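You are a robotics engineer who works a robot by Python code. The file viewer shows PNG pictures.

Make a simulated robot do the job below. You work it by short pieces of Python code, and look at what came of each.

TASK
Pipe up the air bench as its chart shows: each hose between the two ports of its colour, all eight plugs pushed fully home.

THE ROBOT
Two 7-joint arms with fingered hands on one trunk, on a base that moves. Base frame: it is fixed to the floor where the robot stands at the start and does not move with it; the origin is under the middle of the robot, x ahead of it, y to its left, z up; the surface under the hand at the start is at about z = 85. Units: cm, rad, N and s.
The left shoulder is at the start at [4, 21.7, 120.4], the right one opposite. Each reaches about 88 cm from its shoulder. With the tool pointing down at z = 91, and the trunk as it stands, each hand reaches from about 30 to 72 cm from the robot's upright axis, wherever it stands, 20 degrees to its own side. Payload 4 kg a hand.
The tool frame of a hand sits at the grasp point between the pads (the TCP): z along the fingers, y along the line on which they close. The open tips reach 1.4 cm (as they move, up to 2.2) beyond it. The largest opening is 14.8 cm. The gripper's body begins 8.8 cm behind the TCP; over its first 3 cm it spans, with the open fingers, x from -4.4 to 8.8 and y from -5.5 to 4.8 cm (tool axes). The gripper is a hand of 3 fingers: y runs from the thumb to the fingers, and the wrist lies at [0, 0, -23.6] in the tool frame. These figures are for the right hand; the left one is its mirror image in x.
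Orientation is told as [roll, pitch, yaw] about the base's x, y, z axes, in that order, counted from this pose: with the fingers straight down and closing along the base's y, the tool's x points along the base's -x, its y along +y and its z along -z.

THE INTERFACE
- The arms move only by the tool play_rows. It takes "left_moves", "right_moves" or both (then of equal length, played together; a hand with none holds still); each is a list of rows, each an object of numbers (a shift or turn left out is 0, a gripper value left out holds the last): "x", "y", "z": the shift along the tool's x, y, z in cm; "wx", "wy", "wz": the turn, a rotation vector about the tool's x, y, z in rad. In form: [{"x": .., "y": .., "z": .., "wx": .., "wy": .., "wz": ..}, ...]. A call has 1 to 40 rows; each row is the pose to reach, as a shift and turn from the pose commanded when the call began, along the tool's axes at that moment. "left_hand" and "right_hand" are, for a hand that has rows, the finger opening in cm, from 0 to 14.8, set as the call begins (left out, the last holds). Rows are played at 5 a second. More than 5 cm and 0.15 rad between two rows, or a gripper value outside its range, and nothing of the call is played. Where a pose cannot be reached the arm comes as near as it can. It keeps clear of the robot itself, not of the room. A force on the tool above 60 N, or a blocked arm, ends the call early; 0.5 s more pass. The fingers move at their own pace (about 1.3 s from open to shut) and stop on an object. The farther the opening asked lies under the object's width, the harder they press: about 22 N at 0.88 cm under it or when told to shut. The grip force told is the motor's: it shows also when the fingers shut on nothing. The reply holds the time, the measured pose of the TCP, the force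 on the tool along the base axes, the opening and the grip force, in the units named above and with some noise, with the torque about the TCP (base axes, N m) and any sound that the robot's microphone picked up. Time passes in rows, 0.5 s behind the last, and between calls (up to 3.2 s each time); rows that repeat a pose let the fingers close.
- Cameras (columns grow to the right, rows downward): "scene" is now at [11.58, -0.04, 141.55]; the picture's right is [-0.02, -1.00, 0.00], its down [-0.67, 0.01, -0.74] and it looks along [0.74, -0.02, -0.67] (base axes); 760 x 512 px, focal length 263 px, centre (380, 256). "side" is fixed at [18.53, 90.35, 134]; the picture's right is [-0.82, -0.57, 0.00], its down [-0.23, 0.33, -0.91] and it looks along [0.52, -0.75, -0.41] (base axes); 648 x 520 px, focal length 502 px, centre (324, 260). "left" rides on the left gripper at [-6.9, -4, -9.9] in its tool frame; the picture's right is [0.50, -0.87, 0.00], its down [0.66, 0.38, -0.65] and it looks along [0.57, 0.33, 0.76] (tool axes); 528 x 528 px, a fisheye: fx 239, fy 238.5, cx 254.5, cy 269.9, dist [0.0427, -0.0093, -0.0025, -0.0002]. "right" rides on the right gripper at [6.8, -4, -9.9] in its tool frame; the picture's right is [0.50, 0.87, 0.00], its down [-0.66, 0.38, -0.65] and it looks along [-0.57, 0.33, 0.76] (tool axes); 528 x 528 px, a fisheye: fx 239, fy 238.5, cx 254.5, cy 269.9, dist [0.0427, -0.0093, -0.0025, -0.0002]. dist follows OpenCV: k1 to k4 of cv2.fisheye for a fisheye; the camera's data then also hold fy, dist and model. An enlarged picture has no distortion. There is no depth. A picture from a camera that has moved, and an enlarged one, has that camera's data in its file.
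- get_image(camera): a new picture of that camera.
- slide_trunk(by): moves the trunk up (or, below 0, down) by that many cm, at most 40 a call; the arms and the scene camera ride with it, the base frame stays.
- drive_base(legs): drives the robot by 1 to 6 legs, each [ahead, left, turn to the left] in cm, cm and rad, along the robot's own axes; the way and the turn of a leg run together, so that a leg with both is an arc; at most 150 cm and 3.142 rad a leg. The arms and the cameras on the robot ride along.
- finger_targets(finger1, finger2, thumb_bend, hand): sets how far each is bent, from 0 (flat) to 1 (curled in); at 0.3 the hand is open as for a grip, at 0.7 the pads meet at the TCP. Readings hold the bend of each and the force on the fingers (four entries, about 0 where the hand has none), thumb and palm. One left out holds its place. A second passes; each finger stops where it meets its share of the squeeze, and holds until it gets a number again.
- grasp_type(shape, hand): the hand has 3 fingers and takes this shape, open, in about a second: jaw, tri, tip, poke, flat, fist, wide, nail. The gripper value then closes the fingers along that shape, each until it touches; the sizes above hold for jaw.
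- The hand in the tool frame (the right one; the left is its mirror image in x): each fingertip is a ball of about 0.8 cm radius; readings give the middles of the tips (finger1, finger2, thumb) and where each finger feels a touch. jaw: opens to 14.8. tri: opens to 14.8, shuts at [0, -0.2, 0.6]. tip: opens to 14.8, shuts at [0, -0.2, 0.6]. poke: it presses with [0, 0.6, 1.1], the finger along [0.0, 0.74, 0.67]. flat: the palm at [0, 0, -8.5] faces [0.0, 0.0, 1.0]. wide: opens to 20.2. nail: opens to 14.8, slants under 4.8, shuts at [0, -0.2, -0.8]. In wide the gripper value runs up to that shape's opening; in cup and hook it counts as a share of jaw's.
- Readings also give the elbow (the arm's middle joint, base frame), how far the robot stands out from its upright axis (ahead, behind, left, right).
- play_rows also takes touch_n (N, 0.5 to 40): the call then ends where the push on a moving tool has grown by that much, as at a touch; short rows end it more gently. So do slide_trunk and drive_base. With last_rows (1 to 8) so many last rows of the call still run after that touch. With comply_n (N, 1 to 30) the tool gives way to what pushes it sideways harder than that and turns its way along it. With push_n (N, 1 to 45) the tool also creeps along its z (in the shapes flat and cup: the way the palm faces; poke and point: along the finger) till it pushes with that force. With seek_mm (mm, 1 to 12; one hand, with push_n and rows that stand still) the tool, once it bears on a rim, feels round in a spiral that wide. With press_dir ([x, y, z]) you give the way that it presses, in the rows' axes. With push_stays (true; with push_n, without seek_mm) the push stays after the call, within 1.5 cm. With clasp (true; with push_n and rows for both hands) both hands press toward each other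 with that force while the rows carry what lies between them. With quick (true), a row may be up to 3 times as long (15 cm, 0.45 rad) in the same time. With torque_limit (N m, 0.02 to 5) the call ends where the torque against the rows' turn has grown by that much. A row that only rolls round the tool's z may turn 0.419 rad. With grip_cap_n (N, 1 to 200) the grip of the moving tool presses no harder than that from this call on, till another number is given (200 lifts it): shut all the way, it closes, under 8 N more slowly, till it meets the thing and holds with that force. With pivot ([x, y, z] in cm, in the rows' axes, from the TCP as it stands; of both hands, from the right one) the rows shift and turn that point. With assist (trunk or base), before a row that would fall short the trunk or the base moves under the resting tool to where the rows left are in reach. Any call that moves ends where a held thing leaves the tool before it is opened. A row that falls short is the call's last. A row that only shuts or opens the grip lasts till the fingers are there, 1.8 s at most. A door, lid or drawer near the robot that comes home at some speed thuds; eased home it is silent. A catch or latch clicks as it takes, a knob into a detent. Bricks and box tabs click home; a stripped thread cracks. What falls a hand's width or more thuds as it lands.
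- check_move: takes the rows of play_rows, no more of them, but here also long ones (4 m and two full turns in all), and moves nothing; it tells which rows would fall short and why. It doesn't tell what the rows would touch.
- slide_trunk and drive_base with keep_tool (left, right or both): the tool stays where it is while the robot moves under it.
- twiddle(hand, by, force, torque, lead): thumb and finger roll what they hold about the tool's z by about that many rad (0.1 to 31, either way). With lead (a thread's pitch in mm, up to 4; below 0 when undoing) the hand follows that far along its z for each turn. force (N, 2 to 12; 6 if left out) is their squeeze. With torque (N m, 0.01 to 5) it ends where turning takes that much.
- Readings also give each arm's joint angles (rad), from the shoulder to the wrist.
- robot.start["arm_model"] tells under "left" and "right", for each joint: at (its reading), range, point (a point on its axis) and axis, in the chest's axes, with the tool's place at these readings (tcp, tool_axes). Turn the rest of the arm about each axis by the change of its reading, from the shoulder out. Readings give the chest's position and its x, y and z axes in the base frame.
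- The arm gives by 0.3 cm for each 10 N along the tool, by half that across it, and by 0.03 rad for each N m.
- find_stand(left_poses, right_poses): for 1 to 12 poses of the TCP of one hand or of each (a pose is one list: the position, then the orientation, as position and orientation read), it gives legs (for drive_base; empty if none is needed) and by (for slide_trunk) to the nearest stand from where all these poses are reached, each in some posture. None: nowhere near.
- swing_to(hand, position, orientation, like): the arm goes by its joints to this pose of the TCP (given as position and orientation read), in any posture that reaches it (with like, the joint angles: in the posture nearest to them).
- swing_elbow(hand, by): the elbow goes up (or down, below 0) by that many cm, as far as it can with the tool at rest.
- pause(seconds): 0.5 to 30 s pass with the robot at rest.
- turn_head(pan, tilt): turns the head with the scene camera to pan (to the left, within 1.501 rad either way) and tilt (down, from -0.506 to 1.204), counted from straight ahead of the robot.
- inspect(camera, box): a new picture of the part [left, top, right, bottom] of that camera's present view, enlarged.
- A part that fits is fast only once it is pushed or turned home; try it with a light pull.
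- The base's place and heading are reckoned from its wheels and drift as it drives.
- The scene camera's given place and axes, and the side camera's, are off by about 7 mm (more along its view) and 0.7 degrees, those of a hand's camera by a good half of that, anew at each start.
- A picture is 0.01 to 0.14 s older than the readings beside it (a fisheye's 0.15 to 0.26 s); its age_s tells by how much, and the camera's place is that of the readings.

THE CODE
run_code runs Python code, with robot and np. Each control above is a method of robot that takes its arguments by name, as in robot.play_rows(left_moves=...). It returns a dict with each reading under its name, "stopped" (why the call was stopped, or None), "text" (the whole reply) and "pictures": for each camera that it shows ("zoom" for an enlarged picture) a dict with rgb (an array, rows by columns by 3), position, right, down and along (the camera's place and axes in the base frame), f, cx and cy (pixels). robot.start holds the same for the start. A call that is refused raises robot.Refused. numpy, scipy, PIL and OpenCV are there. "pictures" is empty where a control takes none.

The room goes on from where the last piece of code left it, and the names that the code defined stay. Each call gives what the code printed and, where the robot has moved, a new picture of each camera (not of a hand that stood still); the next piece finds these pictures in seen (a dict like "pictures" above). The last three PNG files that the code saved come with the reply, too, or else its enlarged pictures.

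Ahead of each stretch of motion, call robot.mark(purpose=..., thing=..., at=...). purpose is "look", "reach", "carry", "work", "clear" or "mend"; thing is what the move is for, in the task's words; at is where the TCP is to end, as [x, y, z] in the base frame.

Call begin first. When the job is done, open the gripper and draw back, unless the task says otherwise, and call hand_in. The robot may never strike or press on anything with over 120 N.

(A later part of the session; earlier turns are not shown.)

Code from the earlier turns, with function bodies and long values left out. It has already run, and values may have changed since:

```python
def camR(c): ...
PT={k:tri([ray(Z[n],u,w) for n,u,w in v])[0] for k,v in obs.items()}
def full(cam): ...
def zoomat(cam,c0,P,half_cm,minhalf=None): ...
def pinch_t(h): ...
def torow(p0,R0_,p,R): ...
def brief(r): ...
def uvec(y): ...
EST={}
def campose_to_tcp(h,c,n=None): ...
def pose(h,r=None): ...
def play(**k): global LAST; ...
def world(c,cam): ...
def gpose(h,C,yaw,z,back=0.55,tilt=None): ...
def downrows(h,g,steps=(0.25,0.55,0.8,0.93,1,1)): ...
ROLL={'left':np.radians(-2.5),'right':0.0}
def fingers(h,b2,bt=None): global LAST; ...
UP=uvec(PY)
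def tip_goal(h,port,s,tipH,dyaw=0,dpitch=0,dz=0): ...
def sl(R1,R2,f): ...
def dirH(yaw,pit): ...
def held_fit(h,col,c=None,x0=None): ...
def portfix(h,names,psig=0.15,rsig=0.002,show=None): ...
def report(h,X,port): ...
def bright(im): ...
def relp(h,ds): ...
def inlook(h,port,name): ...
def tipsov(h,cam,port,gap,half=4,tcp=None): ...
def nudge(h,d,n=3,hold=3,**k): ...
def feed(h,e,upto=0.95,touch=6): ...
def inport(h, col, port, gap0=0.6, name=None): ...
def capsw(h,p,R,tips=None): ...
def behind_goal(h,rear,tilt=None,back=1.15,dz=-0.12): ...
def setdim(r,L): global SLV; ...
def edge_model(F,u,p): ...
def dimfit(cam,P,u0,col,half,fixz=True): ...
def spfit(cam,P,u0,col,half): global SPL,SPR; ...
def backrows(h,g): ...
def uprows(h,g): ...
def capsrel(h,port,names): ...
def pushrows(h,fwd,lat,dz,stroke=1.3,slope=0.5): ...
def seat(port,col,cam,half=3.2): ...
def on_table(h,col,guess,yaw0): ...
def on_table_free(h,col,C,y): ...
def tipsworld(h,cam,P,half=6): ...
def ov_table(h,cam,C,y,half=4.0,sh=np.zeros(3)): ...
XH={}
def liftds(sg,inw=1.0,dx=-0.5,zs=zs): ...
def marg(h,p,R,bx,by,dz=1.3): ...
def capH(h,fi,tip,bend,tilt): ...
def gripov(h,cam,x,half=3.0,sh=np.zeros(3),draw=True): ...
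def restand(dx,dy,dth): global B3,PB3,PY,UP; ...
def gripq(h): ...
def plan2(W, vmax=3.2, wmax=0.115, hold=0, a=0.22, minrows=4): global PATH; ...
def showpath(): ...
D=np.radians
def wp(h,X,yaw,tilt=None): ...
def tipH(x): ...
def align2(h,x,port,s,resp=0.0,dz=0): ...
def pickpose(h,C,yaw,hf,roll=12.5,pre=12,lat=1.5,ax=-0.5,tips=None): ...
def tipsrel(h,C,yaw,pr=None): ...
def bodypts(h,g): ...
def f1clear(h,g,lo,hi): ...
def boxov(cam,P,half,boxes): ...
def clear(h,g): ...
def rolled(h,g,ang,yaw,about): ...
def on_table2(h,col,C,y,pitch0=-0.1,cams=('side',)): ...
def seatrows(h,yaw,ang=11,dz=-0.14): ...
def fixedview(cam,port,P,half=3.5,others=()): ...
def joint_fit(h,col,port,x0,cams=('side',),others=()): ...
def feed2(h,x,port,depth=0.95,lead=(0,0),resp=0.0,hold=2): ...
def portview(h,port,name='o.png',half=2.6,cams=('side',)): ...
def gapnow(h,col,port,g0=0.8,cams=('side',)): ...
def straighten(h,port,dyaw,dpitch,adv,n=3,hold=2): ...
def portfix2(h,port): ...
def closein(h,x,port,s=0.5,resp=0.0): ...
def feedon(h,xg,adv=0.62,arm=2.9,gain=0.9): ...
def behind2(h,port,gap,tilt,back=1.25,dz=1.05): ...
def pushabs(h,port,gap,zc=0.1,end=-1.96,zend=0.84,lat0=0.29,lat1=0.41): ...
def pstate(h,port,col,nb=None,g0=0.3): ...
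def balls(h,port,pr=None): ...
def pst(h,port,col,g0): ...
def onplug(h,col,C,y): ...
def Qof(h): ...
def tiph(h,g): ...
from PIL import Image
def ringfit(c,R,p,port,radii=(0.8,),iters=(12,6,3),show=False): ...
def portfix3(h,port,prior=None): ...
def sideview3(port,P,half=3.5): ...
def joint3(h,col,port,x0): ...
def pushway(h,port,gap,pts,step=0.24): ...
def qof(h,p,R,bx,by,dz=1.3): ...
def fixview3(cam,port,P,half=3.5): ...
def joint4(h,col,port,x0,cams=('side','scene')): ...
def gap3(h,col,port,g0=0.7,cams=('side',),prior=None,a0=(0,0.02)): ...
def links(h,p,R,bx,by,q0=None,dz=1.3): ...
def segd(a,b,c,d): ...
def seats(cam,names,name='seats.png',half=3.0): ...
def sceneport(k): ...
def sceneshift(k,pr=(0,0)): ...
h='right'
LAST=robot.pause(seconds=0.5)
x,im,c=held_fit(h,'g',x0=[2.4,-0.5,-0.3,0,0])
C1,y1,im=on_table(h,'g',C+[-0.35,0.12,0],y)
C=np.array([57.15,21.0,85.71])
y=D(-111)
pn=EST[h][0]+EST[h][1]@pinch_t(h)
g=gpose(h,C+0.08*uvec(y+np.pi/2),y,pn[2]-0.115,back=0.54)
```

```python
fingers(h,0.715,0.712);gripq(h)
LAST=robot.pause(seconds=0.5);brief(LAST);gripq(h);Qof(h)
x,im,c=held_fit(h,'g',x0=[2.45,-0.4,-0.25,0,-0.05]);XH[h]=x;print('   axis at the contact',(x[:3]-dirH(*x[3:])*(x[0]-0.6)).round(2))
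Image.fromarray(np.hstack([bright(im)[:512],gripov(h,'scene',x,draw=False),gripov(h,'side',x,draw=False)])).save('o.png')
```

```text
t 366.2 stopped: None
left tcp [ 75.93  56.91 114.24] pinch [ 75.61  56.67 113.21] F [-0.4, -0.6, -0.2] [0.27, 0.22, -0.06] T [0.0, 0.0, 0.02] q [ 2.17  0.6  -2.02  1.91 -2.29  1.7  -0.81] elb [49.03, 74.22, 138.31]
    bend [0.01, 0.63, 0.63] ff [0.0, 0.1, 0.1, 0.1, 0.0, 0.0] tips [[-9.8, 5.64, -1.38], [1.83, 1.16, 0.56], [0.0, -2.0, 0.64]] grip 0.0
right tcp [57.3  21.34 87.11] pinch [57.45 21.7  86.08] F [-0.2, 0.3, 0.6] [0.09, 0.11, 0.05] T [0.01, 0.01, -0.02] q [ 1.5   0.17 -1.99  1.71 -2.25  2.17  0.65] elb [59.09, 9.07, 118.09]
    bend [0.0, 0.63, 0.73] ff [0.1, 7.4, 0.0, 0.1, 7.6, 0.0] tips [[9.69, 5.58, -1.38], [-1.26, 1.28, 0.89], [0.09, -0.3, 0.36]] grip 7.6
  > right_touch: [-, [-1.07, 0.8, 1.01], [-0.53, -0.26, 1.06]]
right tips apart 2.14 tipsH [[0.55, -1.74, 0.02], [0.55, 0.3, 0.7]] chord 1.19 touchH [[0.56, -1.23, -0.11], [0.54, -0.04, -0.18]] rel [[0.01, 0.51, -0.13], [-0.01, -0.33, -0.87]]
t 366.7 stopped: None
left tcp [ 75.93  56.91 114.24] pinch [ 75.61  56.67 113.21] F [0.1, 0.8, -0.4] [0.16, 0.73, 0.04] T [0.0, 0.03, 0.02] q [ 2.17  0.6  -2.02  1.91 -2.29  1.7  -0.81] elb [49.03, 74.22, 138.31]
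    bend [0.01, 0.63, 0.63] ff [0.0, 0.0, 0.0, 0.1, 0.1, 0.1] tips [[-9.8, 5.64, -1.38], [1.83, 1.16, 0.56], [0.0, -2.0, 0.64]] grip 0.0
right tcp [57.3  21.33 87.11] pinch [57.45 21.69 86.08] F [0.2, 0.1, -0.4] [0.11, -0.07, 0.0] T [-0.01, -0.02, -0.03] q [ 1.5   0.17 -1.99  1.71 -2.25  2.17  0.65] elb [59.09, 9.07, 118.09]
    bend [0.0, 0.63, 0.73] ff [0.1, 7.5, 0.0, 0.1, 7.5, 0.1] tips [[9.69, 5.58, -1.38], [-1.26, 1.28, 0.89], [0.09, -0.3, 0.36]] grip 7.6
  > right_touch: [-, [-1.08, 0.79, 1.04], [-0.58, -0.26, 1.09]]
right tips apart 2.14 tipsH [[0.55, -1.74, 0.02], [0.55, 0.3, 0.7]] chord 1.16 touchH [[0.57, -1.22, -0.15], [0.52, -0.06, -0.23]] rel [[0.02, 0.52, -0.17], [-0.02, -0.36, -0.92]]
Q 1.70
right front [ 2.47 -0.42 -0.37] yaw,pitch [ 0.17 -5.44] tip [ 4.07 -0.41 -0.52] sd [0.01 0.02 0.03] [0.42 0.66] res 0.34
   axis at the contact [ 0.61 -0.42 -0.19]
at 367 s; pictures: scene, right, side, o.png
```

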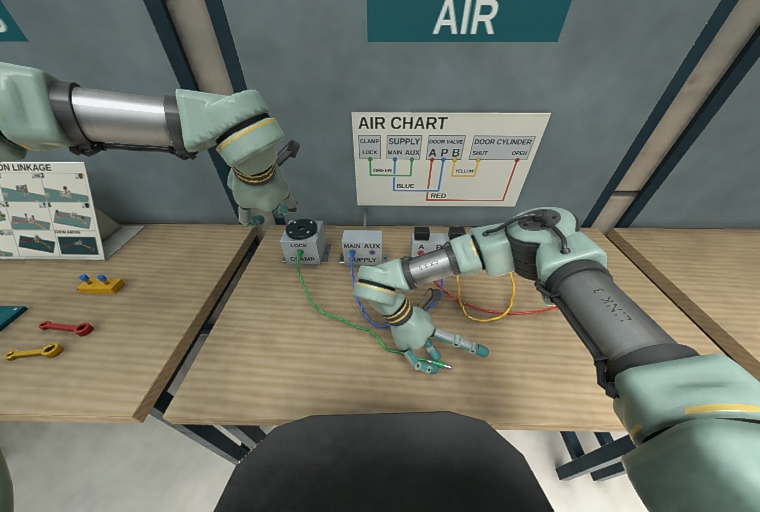

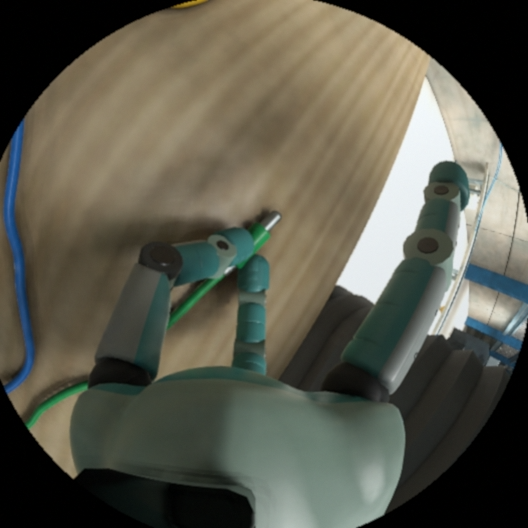

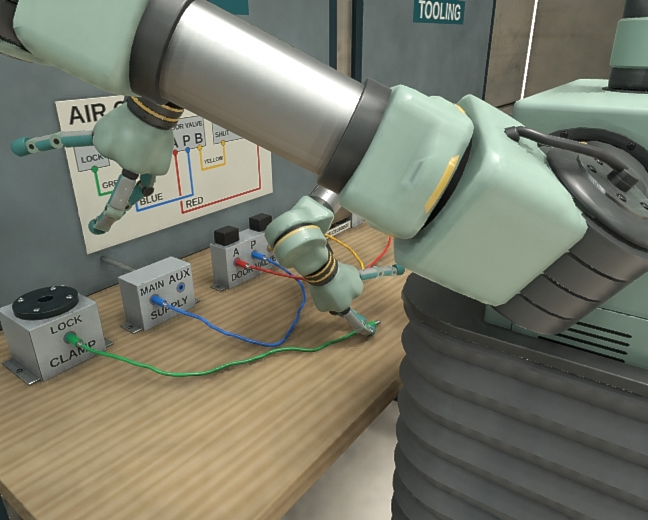

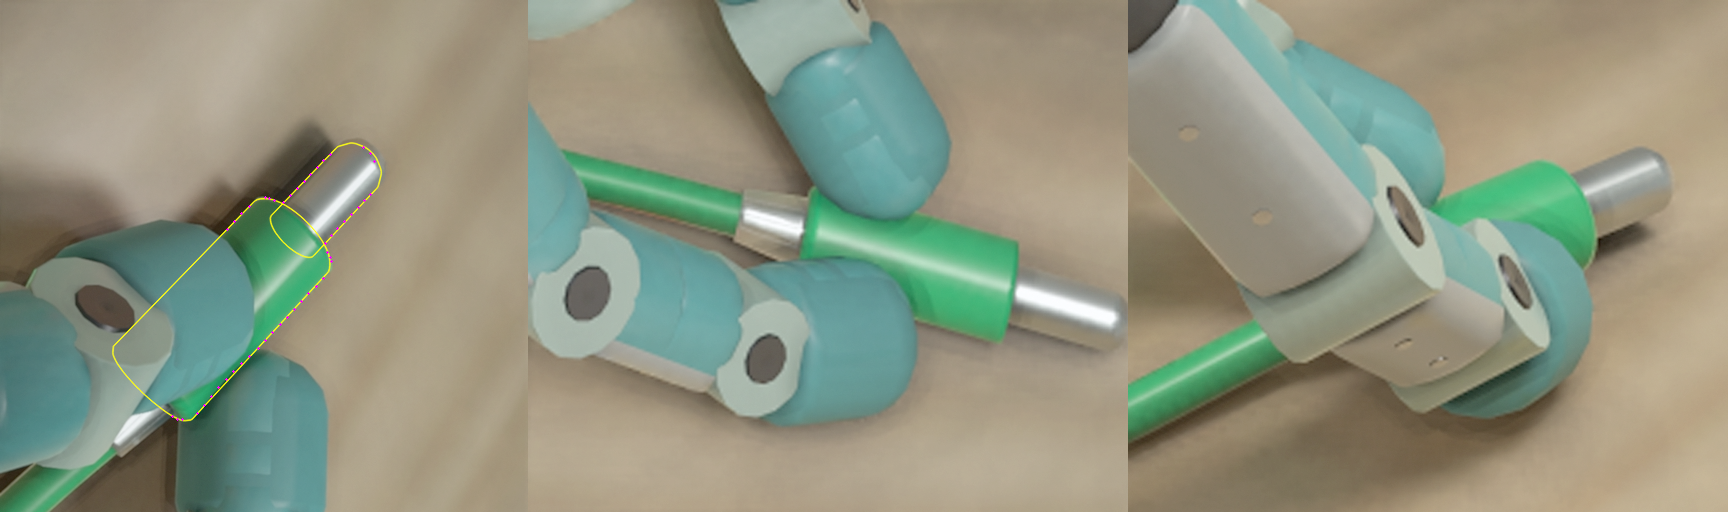

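```python
EST[h]=campose_to_tcp(h,full(h));p,R=pose(h);pn=p+R@pinch_t(h)
robot.mark(purpose='carry',thing='green plug to SUPPLY AUX',at=[84.3,35.8,91.8])
q=wp(h,pn+[0.6,0.25,1.7],-108)
r=play(right_moves=[torow(p,R,p+(q[0]-p)*[f*f,f*f,f],sl(R,q[1],f*f)) for f in(0.15,0.45,0.8,1)]);gripq(h);Qof(h)
x3,im,c=held_fit(h,'g',x0=x);print('   axis at the contact',(x3[:3]-dirH(*x3[3:])*(x3[0]-0.6)).round(2))
Image.fromarray(np.hstack([bright(im)[:512],gripov(h,'scene',x3,draw=False)])).save('o.png')
```

```text
t 367.8 stopped: None
left tcp [ 75.93  56.93 114.24] pinch [ 75.61  56.69 113.21] F [0.7, -0.2, 1.0]  T [-0.04, 0.04, 0.0] q [ 2.17  0.6  -2.02  1.91 -2.29  1.7  -0.81] elb [49.03, 74.22, 138.31]
    bend [0.01, 0.63, 0.63] ff [0.0, 0.1, 0.0, 0.0, 0.0, 0.1] tips [[-9.8, 5.64, -1.38], [1.83, 1.16, 0.56], [0.0, -2.0, 0.64]] grip 0.1
right tcp [57.95 21.48 88.88] pinch [58.08 21.85 87.85] F [0.1, 0.1, -0.4]  T [0.02, -0.02, -0.03] q [ 1.55  0.16 -2.    1.72 -2.24  2.18  0.6 ] elb [59.29, 9.17, 119.99]
    bend [0.0, 0.63, 0.72] ff [0.0, 7.5, 0.1, 0.0, 7.5, 0.0] tips [[9.69, 5.58, -1.38], [-1.26, 1.28, 0.89], [0.09, -0.3, 0.36]] grip 7.9
  > right_touch: [-, [-1.12, 0.81, 1.04], [-0.44, -0.32, 1.0]]
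  > right joints allow a turn about the tool's z of: [2.793, -3.665]
right tips apart 2.14 tipsH [[0.55, -1.74, 0.02], [0.55, 0.3, 0.7]] chord 1.32 touchH [[0.55, -1.26, -0.16], [0.55, 0.06, -0.1]] rel [[-0.0, 0.48, -0.18], [-0.0, -0.24, -0.8]]
Q 1.80
right front [ 2.53 -0.48 -0.43] yaw,pitch [ 1.18 -2.81] tip [ 4.13 -0.44 -0.51] sd [0.01 0.02 0.03] [0.46 0.72] res 0.33
   axis at the contact [ 0.6  -0.52 -0.33]
at 368 s; pictures: scene, right, side, o.png
```

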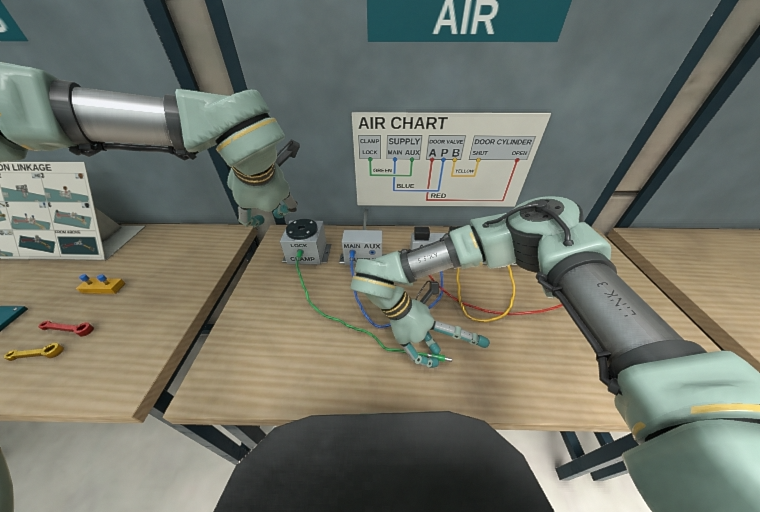

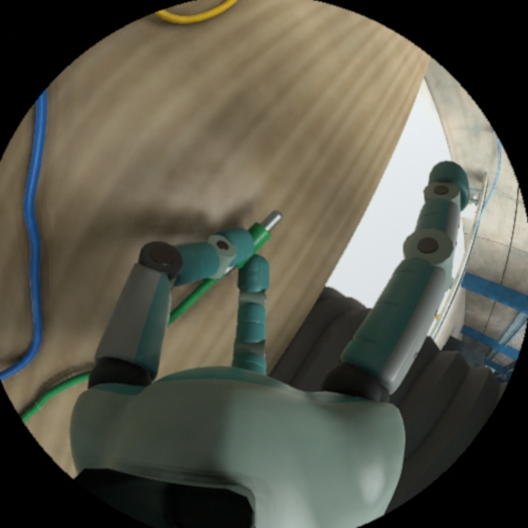

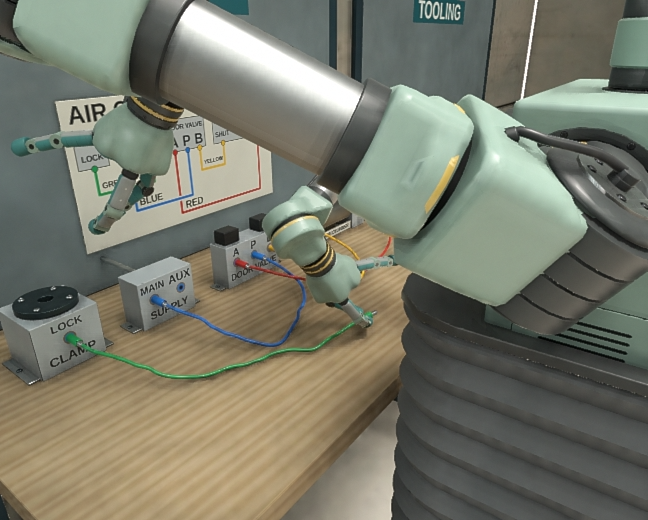

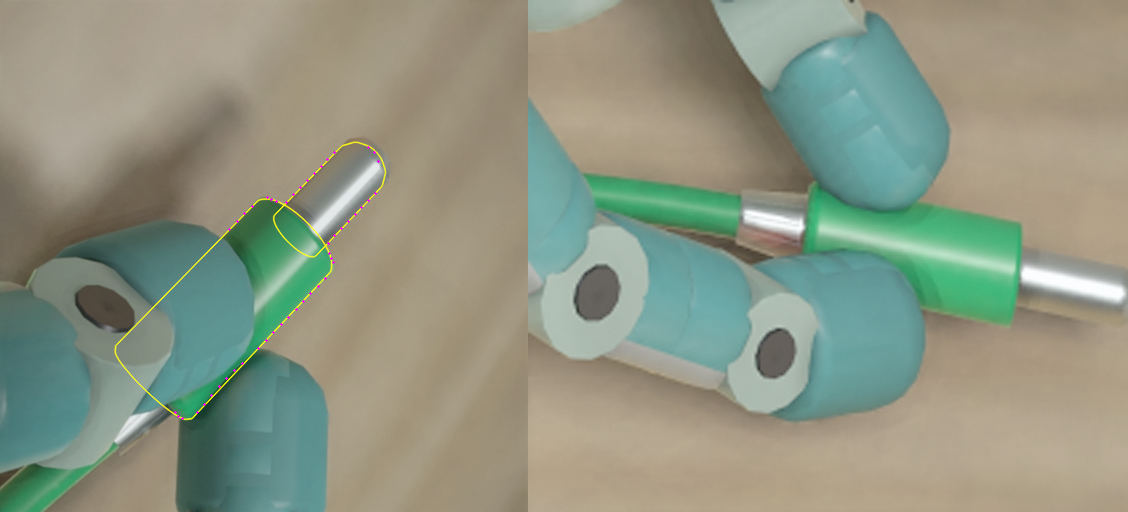

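```python
XH[h]=x3;xe=np.array(x3);xe[3]=D(0);xe[4]=D(4.5);xe[1]-=0.03;xe[2]+=0.25
EST[h]=campose_to_tcp(h,full(h))
g=tip_goal(h,PT['AUX'],1.9,tipH(xe),dyaw=xe[3],dpitch=xe[4]);print('goal pinch',g[0]+g[1]@pinch_t(h),clear(h,g))
W=[wp(h,(60.5,22.2,89.8),-92),wp(h,(66,24,92.2),-64),wp(h,(72.5,28.5,93.3),-36,35),wp(h,(78.8,33.8,92.3),-12,33),g]
mv=plan2({h:W},vmax=2.6,wmax=0.095,hold=2);showpath()
print([float(marg(h,p,R,18.55,33.9)) for p,R in PATH[h]]);print([min(v[0] for v in clear(h,q).values()) for q in PATH[h]])
t=robot.check_move(**mv)['text'];print(t[:300]);assert t.startswith('every row')
play(**mv);gripq(h)
x,im,c=held_fit(h,'g',x0=xe);Image.fromarray(bright(im)).save('h.png')
```

```text
goal pinch [83.61 36.3  90.82] {'f1': (3.4, 'supply'), 'cam': (9.1, 'supply'), 'palm': (8.9, 'supply'), 'thumb': (6.1, 'supply'), 'f2': (6.2, 'supply')}
0 {'right': ([58.3, 21.8, 87.8], -107.0)} 
1 {'right': ([58.6, 21.8, 88.1], -105.0)} 
2 {'right': ([59.0, 21.9, 88.5], -102.0)} 
3 {'right': ([59.5, 22.0, 89.0], -99.0)} 
4 {'right': ([60.2, 22.1, 89.6], -94.0)} 
5 {'right': ([61.1, 22.3, 90.2], -89.0)} 
6 {'right': ([62.1, 22.6, 90.7], -84.0)} 
7 {'right': ([63.1, 22.9, 91.2], -78.0)} 
8 {'right': ([64.2, 23.3, 91.6], -73.0)} 
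9 {'right': ([65.3, 23.7, 92.0], -68.0)} 
10 {'right': ([66.4, 24.2, 92.3], -62.0)} 
11 {'right': ([67.6, 24.9, 92.6], -57.0)} 
12 {'right': ([68.8, 25.7, 92.9], -52.0)} 
13 {'right': ([70.1, 26.6, 93.1], -47.0)} 
14 {'right': ([71.3, 27.6, 93.3], -41.0)} 
15 {'right': ([72.6, 28.6, 93.3], -36.0)} 
16 {'right': ([73.9, 29.7, 93.2], -31.0)} 
17 {'right': ([75.2, 30.8, 93.0], -25.0)} 
18 {'right': ([76.5, 32.0, 92.8], -20.0)} 
19 {'right': ([78.0, 33.3, 92.5], -15.0)} 
20 {'right': ([79.7, 34.3, 92.1], -10.0)} 
21 {'right': ([81.1, 35.1, 91.7], -7.0)} 
22 {'right': ([82.3, 35.7, 91.3], -5.0)} 
23 {'right': ([83.1, 36.1, 91.0], -3.0)} 
24 {'right': ([83.6, 36.3, 90.8], -2.0)} 
[0.52, 0.51, 0.51, 0.5, 0.49, 0.48, 0.47, 0.46, 0.46, 0.45, 0.45, 0.44, 0.44, 0.44, 0.43, 0.42, 0.41, 0.41, 0.41, 0.42, 0.44, 0.46, 0.46, 0.45, 0.44]
[22.1, 21.9, 21.7, 21.5, 21.2, 20.8, 20.4, 20.1, 19.8, 19.5, 18.7, 17.1, 15.5, 13.8, 12.1, 10.5, 9.1, 8.1, 7.8, 6.0, 5.0, 4.4, 3.9, 3.6, 3.4]
every row is in reach
right fingertips at the last pose, as now bent (base frame): [[92.8, 35.9, 99.3], [84.0, 34.6, 91.2], [84.1, 36.6, 91.9]]
t 373.4 stopped: None
left tcp [ 75.92  56.93 114.25] pinch [ 75.6   56.69 113.22] F [0.6, 0.5, 0.4] [0.01, 0.06, -0.4] T [0.04, -0.02, 0.01] q [ 2.17  0.6  -2.02  1.9  -2.28  1.7  -0.81] elb [48.82, 74.12, 138.54]
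    bend [0.01, 0.63, 0.63] ff [0.0, 0.0, 0.0, 0.0, 0.0, 0.0] tips [[-9.8, 5.64, -1.38], [1.83, 1.16, 0.56], [0.0, -2.0, 0.64]] grip 0.1
right tcp [83.97 36.37 92.34] pinch [83.5  36.4  91.34] F [-0.1, 0.7, 0.0] [0.18, 0.19, -0.22] T [-0.03, -0.01, -0.04] q [ 1.67  0.05 -2.06  1.32 -2.29  1.19 -0.87] elb [59.58, 13.34, 123.68]
    bend [0.0, 0.63, 0.72] ff [0.0, 7.4, 0.1, 0.0, 7.3, 0.0] tips [[9.69, 5.58, -1.38], [-1.26, 1.28, 0.89], [0.09, -0.3, 0.36]] grip 7.7
  > right_touch: [-, [-1.08, 0.76, 0.96], [-0.49, -0.37, 1.11]]
  > right joints allow a turn about the tool's z of: [4.363, -2.269]
right tips apart 2.14 tipsH [[0.55, -1.74, 0.02], [0.55, 0.3, 0.7]] chord 1.28 touchH [[0.51, -1.2, -0.09], [0.56, 0.08, -0.23]] rel [[-0.04, 0.54, -0.11], [0.01, -0.22, -0.93]]
right front [ 2.52 -0.41 -0.14] yaw,pitch [3.26 6.89] tip [ 4.11 -0.32  0.06] sd [0.02 0.02 0.04] [0.38 0.61] res 0.37
at 373 s; pictures: scene, right, side, h.png
```

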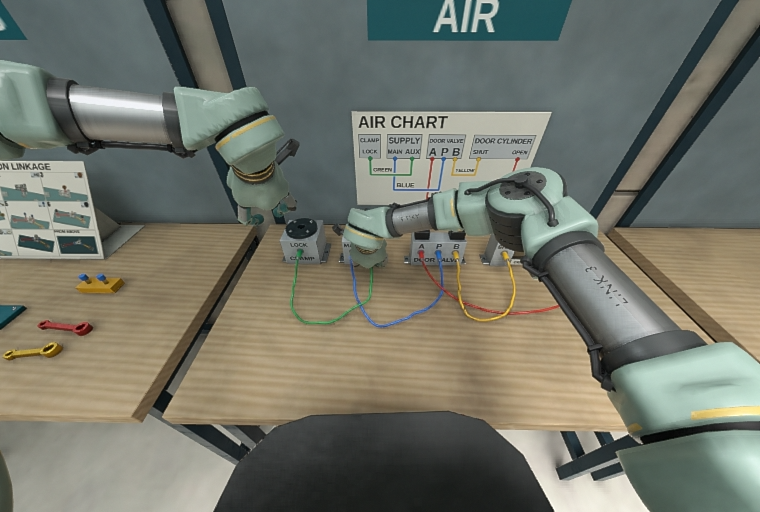

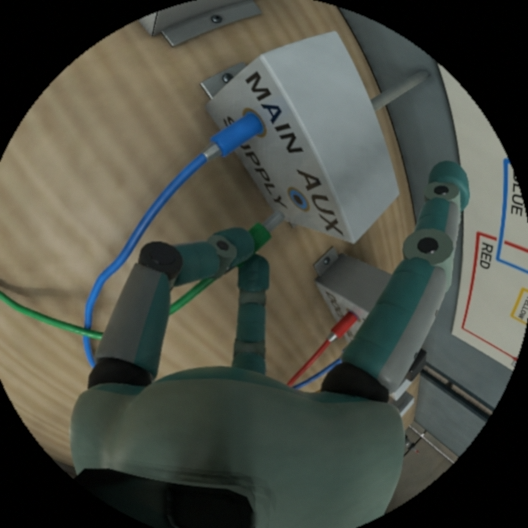

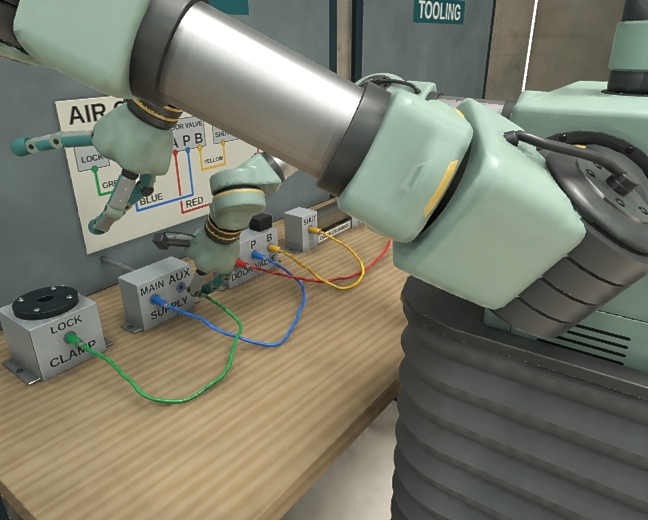

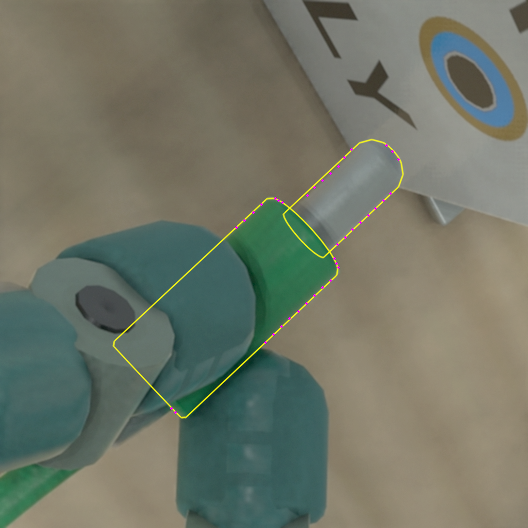

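```python
portfix(h,['AUX'],psig=0.25);d0=portfix3(h,'AUX',prior=EST[h][0]-campose_to_tcp(h,full(h))[0]);report(h,x,'AUX');xj=joint4(h,'g','AUX',x,cams=('side',));report(h,xj,'AUX')
c=zoomat(h,full(h),PT['MAIN'],2.5,minhalf=14);cc=world(c,h);print(ringfit(c,camR(cc),cc['position']+d0,'MAIN'))
```

```text
right ports ['AUX'] pose fix [ 0.09  0.1  -0.03] [0.09 0.15 0.12] res 0.27
   ring AUX shift [-0.   -0.01  0.01] n 72 res 0.06
right AUX pose fix [ 0.09  0.11 -0.03]
    right tip-port (along,left,up) [-1.88  0.3   0.6 ] dir [3.19 2.85]
   ring AUX shift [ 0.   -0.01  0.01] n 72 res 0.08
right front [ 2.55 -0.44 -0.2 ] yaw,pitch [3.5  6.38] res 0.46
    right tip-port (along,left,up) [-1.86  0.27  0.52] dir [3.44 2.34]
   ring MAIN shift [-0.01 -0.01  0.01] n 47 res 0.09
[ 0.01  0.01 -0.01]
at 373 s; pictures: o.png
```

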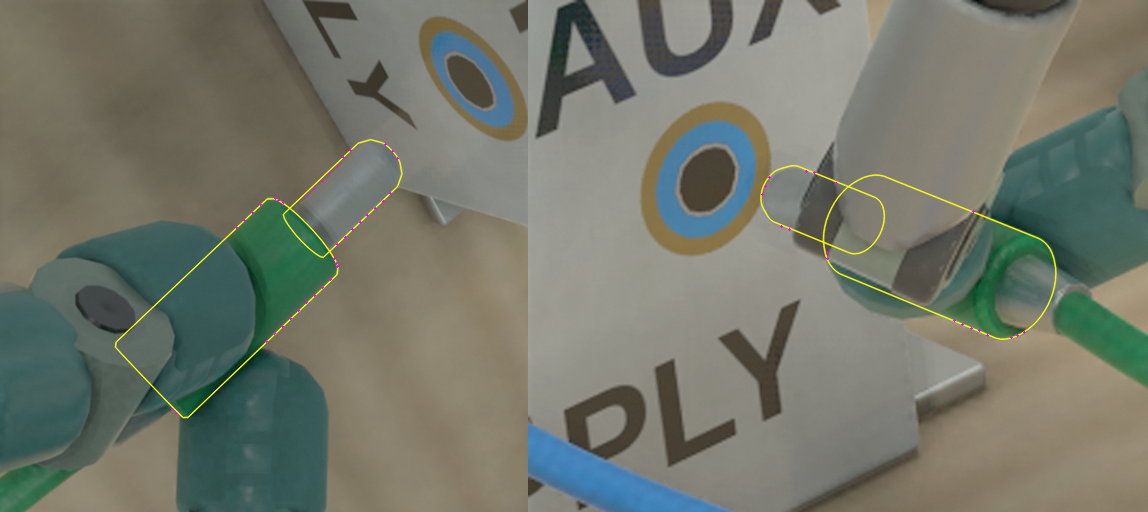

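```python
rows=closein(h,xj,'AUX',s=0.5,resp=D(0.5));play(right_moves=rows,touch_n=6)
d1=portfix3(h,'AUX',prior=d0);x,im,c=held_fit(h,'g',x0=xj);report(h,x,'AUX')
xj2=joint4(h,'g','AUX',x,cams=('side',));report(h,xj2,'AUX');gripq(h)
```

```text
t 374.5 stopped: None
left tcp [ 75.94  56.94 114.23] pinch [ 75.62  56.7  113.2 ] F [0.2, 0.6, -1.1]  T [-0.02, 0.0, -0.02] q [ 2.17  0.6  -2.02  1.9  -2.29  1.7  -0.81] elb [48.82, 74.12, 138.54]
    bend [0.01, 0.63, 0.63] ff [0.0, 0.0, 0.1, 0.0, 0.0, 0.1] tips [[-9.8, 5.64, -1.38], [1.83, 1.16, 0.56], [0.0, -2.0, 0.64]] grip 0.1
right tcp [85.51 36.33 91.83] pinch [85.01 36.39 90.85] F [-0.3, 0.2, 0.8]  T [-0.02, 0.02, 0.0] q [ 1.64  0.01 -2.05  1.18 -2.21  1.21 -0.95] elb [59.01, 15.07, 122.93]
    bend [0.0, 0.63, 0.72] ff [0.0, 7.4, 0.1, 0.0, 7.3, 0.0] tips [[9.69, 5.58, -1.38], [-1.26, 1.28, 0.89], [0.09, -0.3, 0.36]] grip 6.9
  > right_touch: [-, [-1.13, 0.79, 0.95], [-0.48, -0.22, 1.11]]
  > right joints allow a turn about the tool's z of: [4.363, -2.094]
   ring AUX shift [-0.09  0.09  0.01] n 72 res 0.16
right AUX pose fix [-0.04  0.11 -0.04]
right front [ 2.53 -0.41 -0.13] yaw,pitch [3.49 7.44] tip [ 4.11 -0.31  0.07] sd [0.02 0.02 0.04] [0.48 0.78] res 0.3
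    right tip-port (along,left,up) [-0.71 -0.02  0.05] dir [0.01 1.3 ]
   ring AUX shift [ 0.01 -0.01  0.01] n 41 res 0.09
right front [ 2.53 -0.41 -0.12] yaw,pitch [1.74 6.75] res 0.64
    right tip-port (along,left,up) [-0.7  -0.08  0.04] dir [-1.73  0.6 ]
right tips apart 2.14 tipsH [[0.55, -1.74, 0.02], [0.55, 0.3, 0.7]] chord 1.21 touchH [[0.48, -1.25, -0.1], [0.62, -0.05, -0.18]] rel [[-0.07, 0.49, -0.12], [0.07, -0.34, -0.88]]
at 375 s; pictures: scene, right, side, o.png
```

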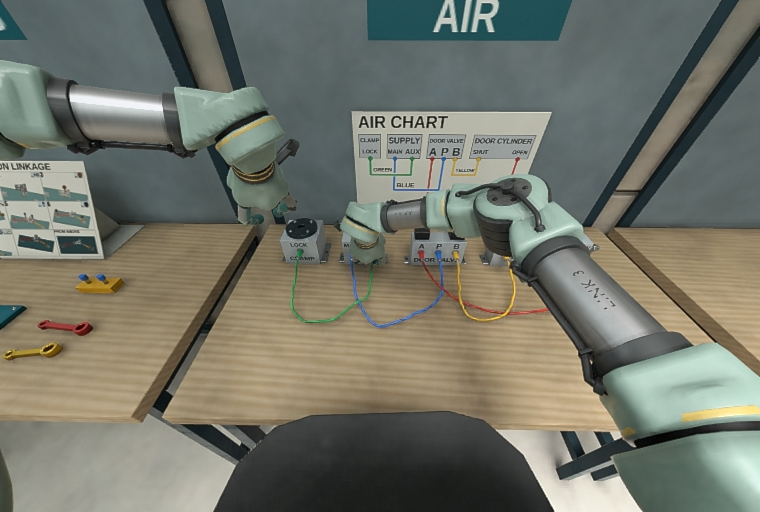

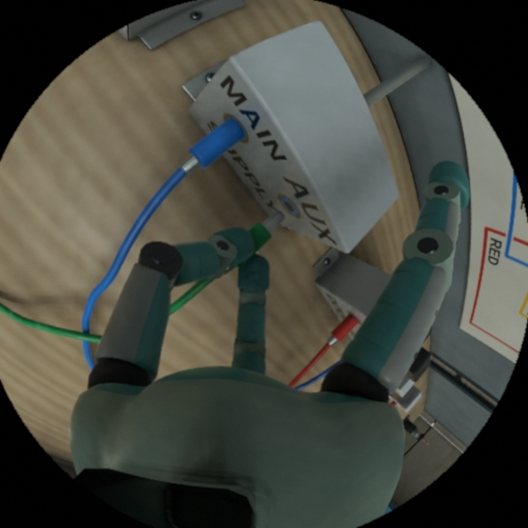

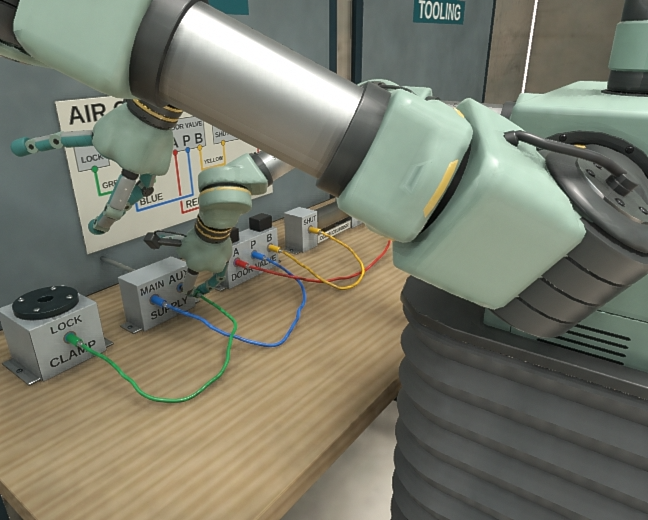

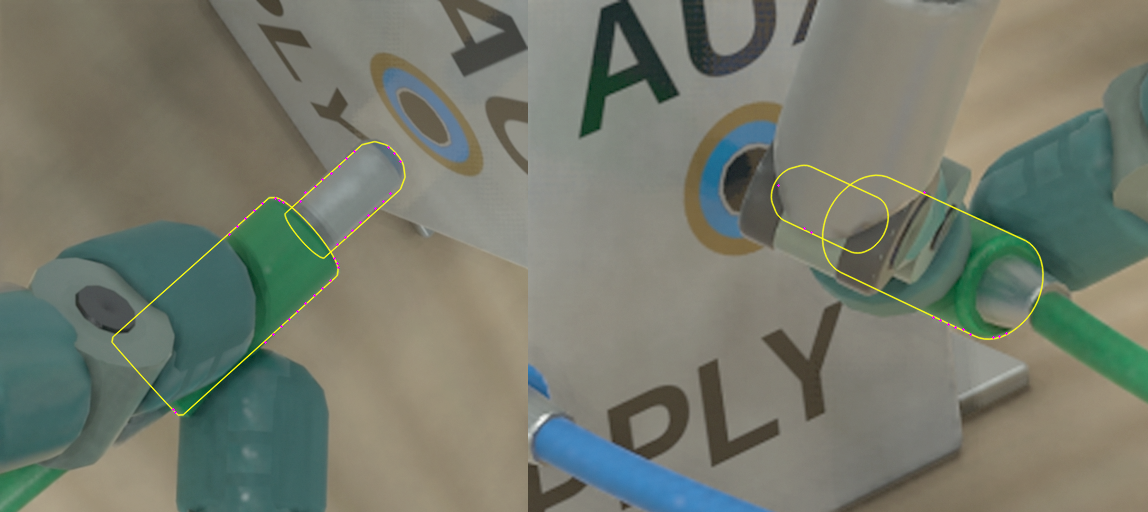

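```python
def tworing(h,ports,prior,ws=(1,1)):
    c0=full(h);tp,tR=campose_to_tcp(h,c0);A=np.eye(3)*0.02;b=0.02*np.array(prior)
    for k,w in zip(ports,ws):
        c=zoomat(h,c0,PT[k],2.5,minhalf=14);cc=world(c,h);R=camR(cc);p=cc['position']+prior;d=prior+ringfit(c,R,p,k)
        u=PT[k]-cc['position']-d;u/=np.linalg.norm(u);M=w*(np.eye(3)-np.outer(u,u));A=A+M;b=b+M@d
    d=np.linalg.solve(A,b);EST[h]=(tp+d,tR);print('fix',d.round(3));return d
d1=tworing(h,['AUX','MAIN'],d1,(1,0.5));report(h,x,'AUX');print(pose(h,LAST)[0],EST[h][0])
```

```text
ring AUX shift [-0.   -0.    0.01] n 72 res 0.18
   ring MAIN shift [-0.02 -0.01  0.01] n 47 res 0.1
fix [-0.06  0.13 -0.  ]
    right tip-port (along,left,up) [-0.73 -0.    0.08] dir [0.01 1.3 ]
[85.51 36.33 91.83] [85.33 36.24 91.87]
at 375 s; pictures: 2098_zoom.png, 2099_zoom.png
```

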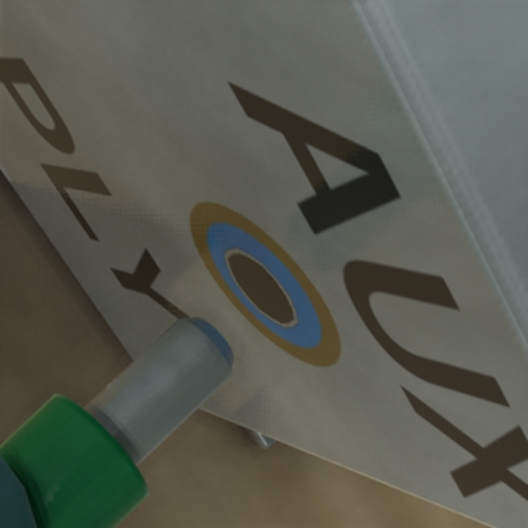

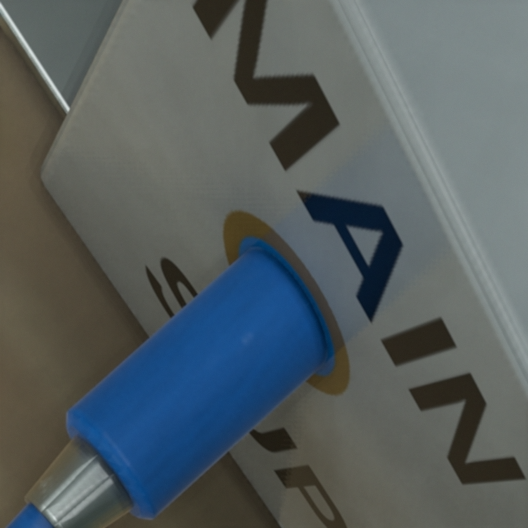

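```python
xk=x+np.array([0.03,-0.025,-0.05,D(0.1),D(-0.4)]);report(h,xk,'AUX')
robot.mark(purpose='work',thing='green plug into SUPPLY AUX',at=[round(float(v),1) for v in pose(h)[0]+UP*1.4])
rows=feed2(h,xk,'AUX',0.7,lead=(0,-0.01),resp=D(0.5),hold=1);play(right_moves=rows,touch_n=4)
d2=portfix3(h,'AUX',prior=d1);xg=gap3(h,'g','AUX',1.05,cams=('side',),prior=d2);gripq(h)
```

```text
right tip-port (along,left,up) [-0.7  -0.03  0.02] dir [0.11 0.9 ]
t 376.4 stopped: stopped in row 7 (right hand): the force on the tool changed by as much as was asked; the commanded pose now lies on the row's line, as far along as the tool got
left tcp [ 76.01  56.81 114.17] pinch [ 75.69  56.57 113.14] F [0.7, -0.8, 0.0]  T [-0.01, 0.0, 0.0] q [ 2.17  0.6  -2.02  1.9  -2.28  1.7  -0.81] elb [48.82, 74.12, 138.54]
    bend [0.01, 0.63, 0.63] ff [0.0, 0.1, 0.0, 0.0, 0.0, 0.1] tips [[-9.8, 5.64, -1.38], [1.83, 1.16, 0.56], [0.0, -2.0, 0.64]] grip 0.1
right tcp [86.19 36.23 91.86] pinch [85.68 36.29 90.88] F [0.1, 1.0, 0.6]  T [0.0, 0.03, -0.05] q [ 1.64 -0.   -2.04  1.13 -2.18  1.2  -0.99] elb [59.18, 15.4, 122.42]
    bend [0.0, 0.63, 0.72] ff [0.0, 7.4, 0.0, 0.0, 7.5, 0.0] tips [[9.69, 5.58, -1.38], [-1.27, 1.16, 0.85], [-0.05, -0.42, 0.3]] grip 7.2
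  > right_touch: [-, [-1.1, 0.66, 0.95], [-0.51, -0.26, 1.2]]
  > right joints allow a turn about the tool's z of: [4.363, -2.094]
  > stopped in row 7 (right hand): the force on the tool changed by as much as was asked; the commanded pose now lies on the row's line, as far along as the tool got
   ring AUX shift [ 0.03 -0.14  0.01] n 59 res 0.09
right AUX pose fix [ 0.06  0.2  -0.05]
   ring AUX shift [ 0.   -0.    0.01] n 58 res 0.08
   ring AUX shift [ 0.01 -0.    0.01] n 31 res 0.38
AUX gap 1.00 yaw,pitch [-1.48  1.03] res 1.05
right tips apart 2.07 tipsH [[0.47, -1.64, 0.01], [0.37, 0.33, 0.64]] chord 1.12 touchH [[0.45, -1.12, -0.12], [0.64, -0.03, -0.28]] rel [[-0.02, 0.52, -0.13], [0.27, -0.36, -0.92]]
at 376 s; pictures: scene, right, side, o.png
```

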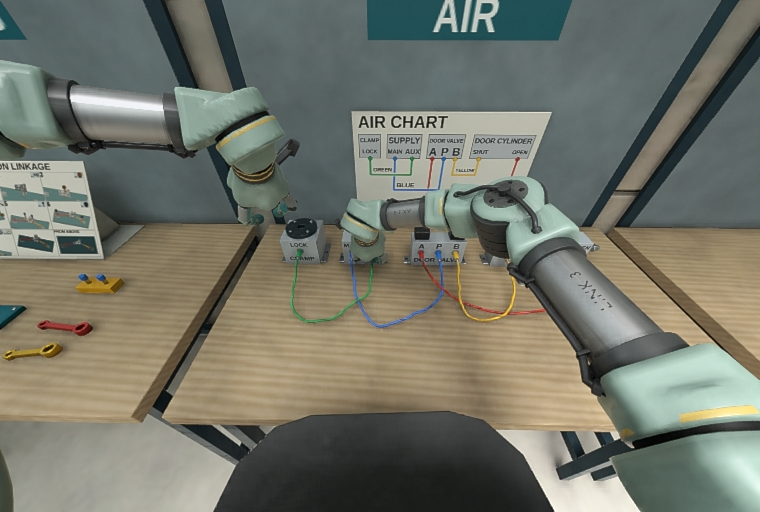

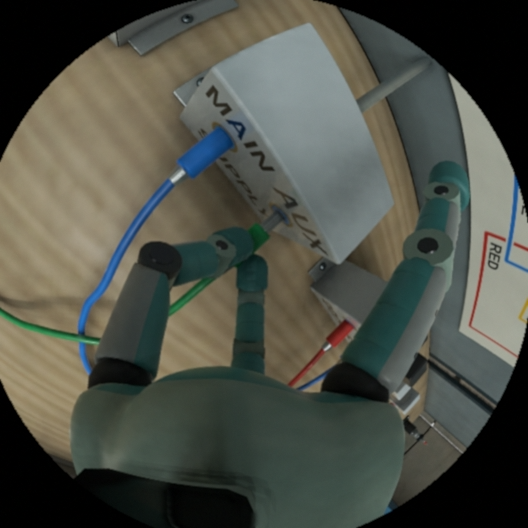

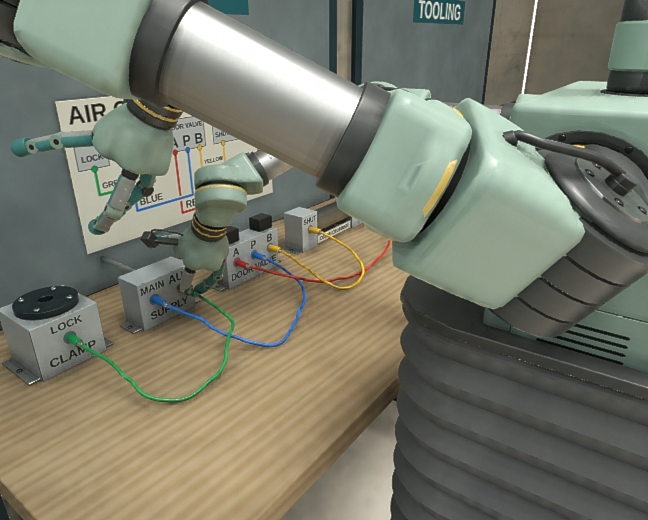

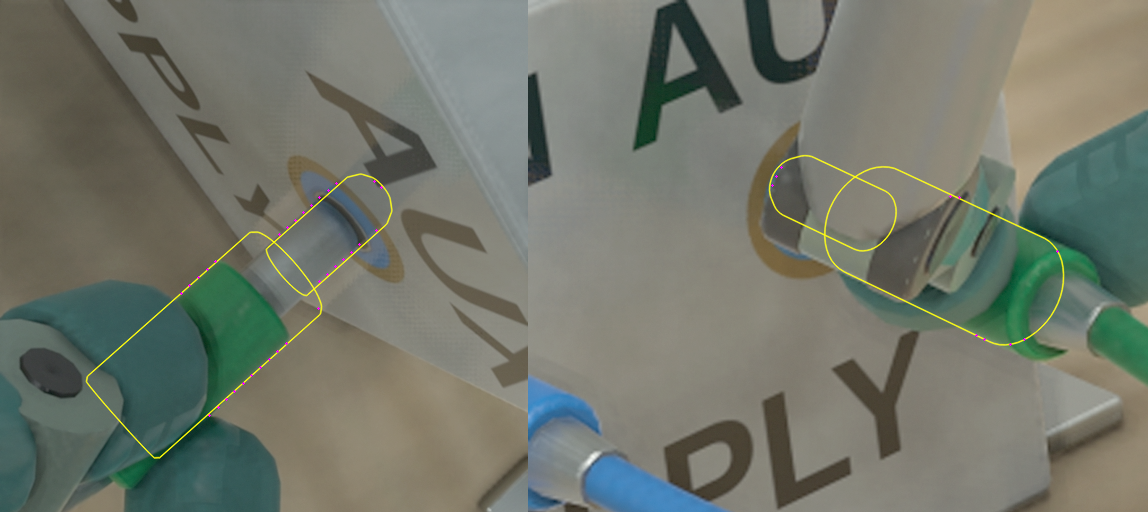

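```python
d2=tworing(h,['AUX','MAIN'],d2,(1,0.5));x4,im,c=held_fit(h,'g',x0=x);report(h,x4,'AUX')
xj4=joint4(h,'g','AUX',x4,cams=('side',));report(h,xj4,'AUX')
a=zoomat(h,full(h),PT['AUX']-0.3*UP,1.5,minhalf=8);b=zoomat('scene',full('scene'),PT['AUX']-1*UP,4,minhalf=8)
Image.fromarray(np.hstack([bright(a['rgb'])[:512],bright(im)[:512],bright(b['rgb'])[:512]])).save('o2.png')
```

```text
ring AUX shift [-0.   -0.    0.01] n 59 res 0.07
   ring MAIN shift [0.01 0.01 0.01] n 47 res 0.07
fix [ 0.07  0.19 -0.07]
right front [ 2.43 -0.36 -0.17] yaw,pitch [4.17 9.22] tip [ 4.01 -0.25  0.08] sd [0.01 0.02 0.03] [0.43 0.71] res 0.26
    right tip-port (along,left,up) [0.03 0.08 0.07] dir [0.62 2.53]
   ring AUX shift [ 0.01 -0.    0.01] n 31 res 0.28
right front [ 2.44 -0.37 -0.18] yaw,pitch [4.29 9.48] res 0.2
    right tip-port (along,left,up) [0.04 0.08 0.07] dir [0.73 2.78]
at 376 s; pictures: o.png, o2.png
```

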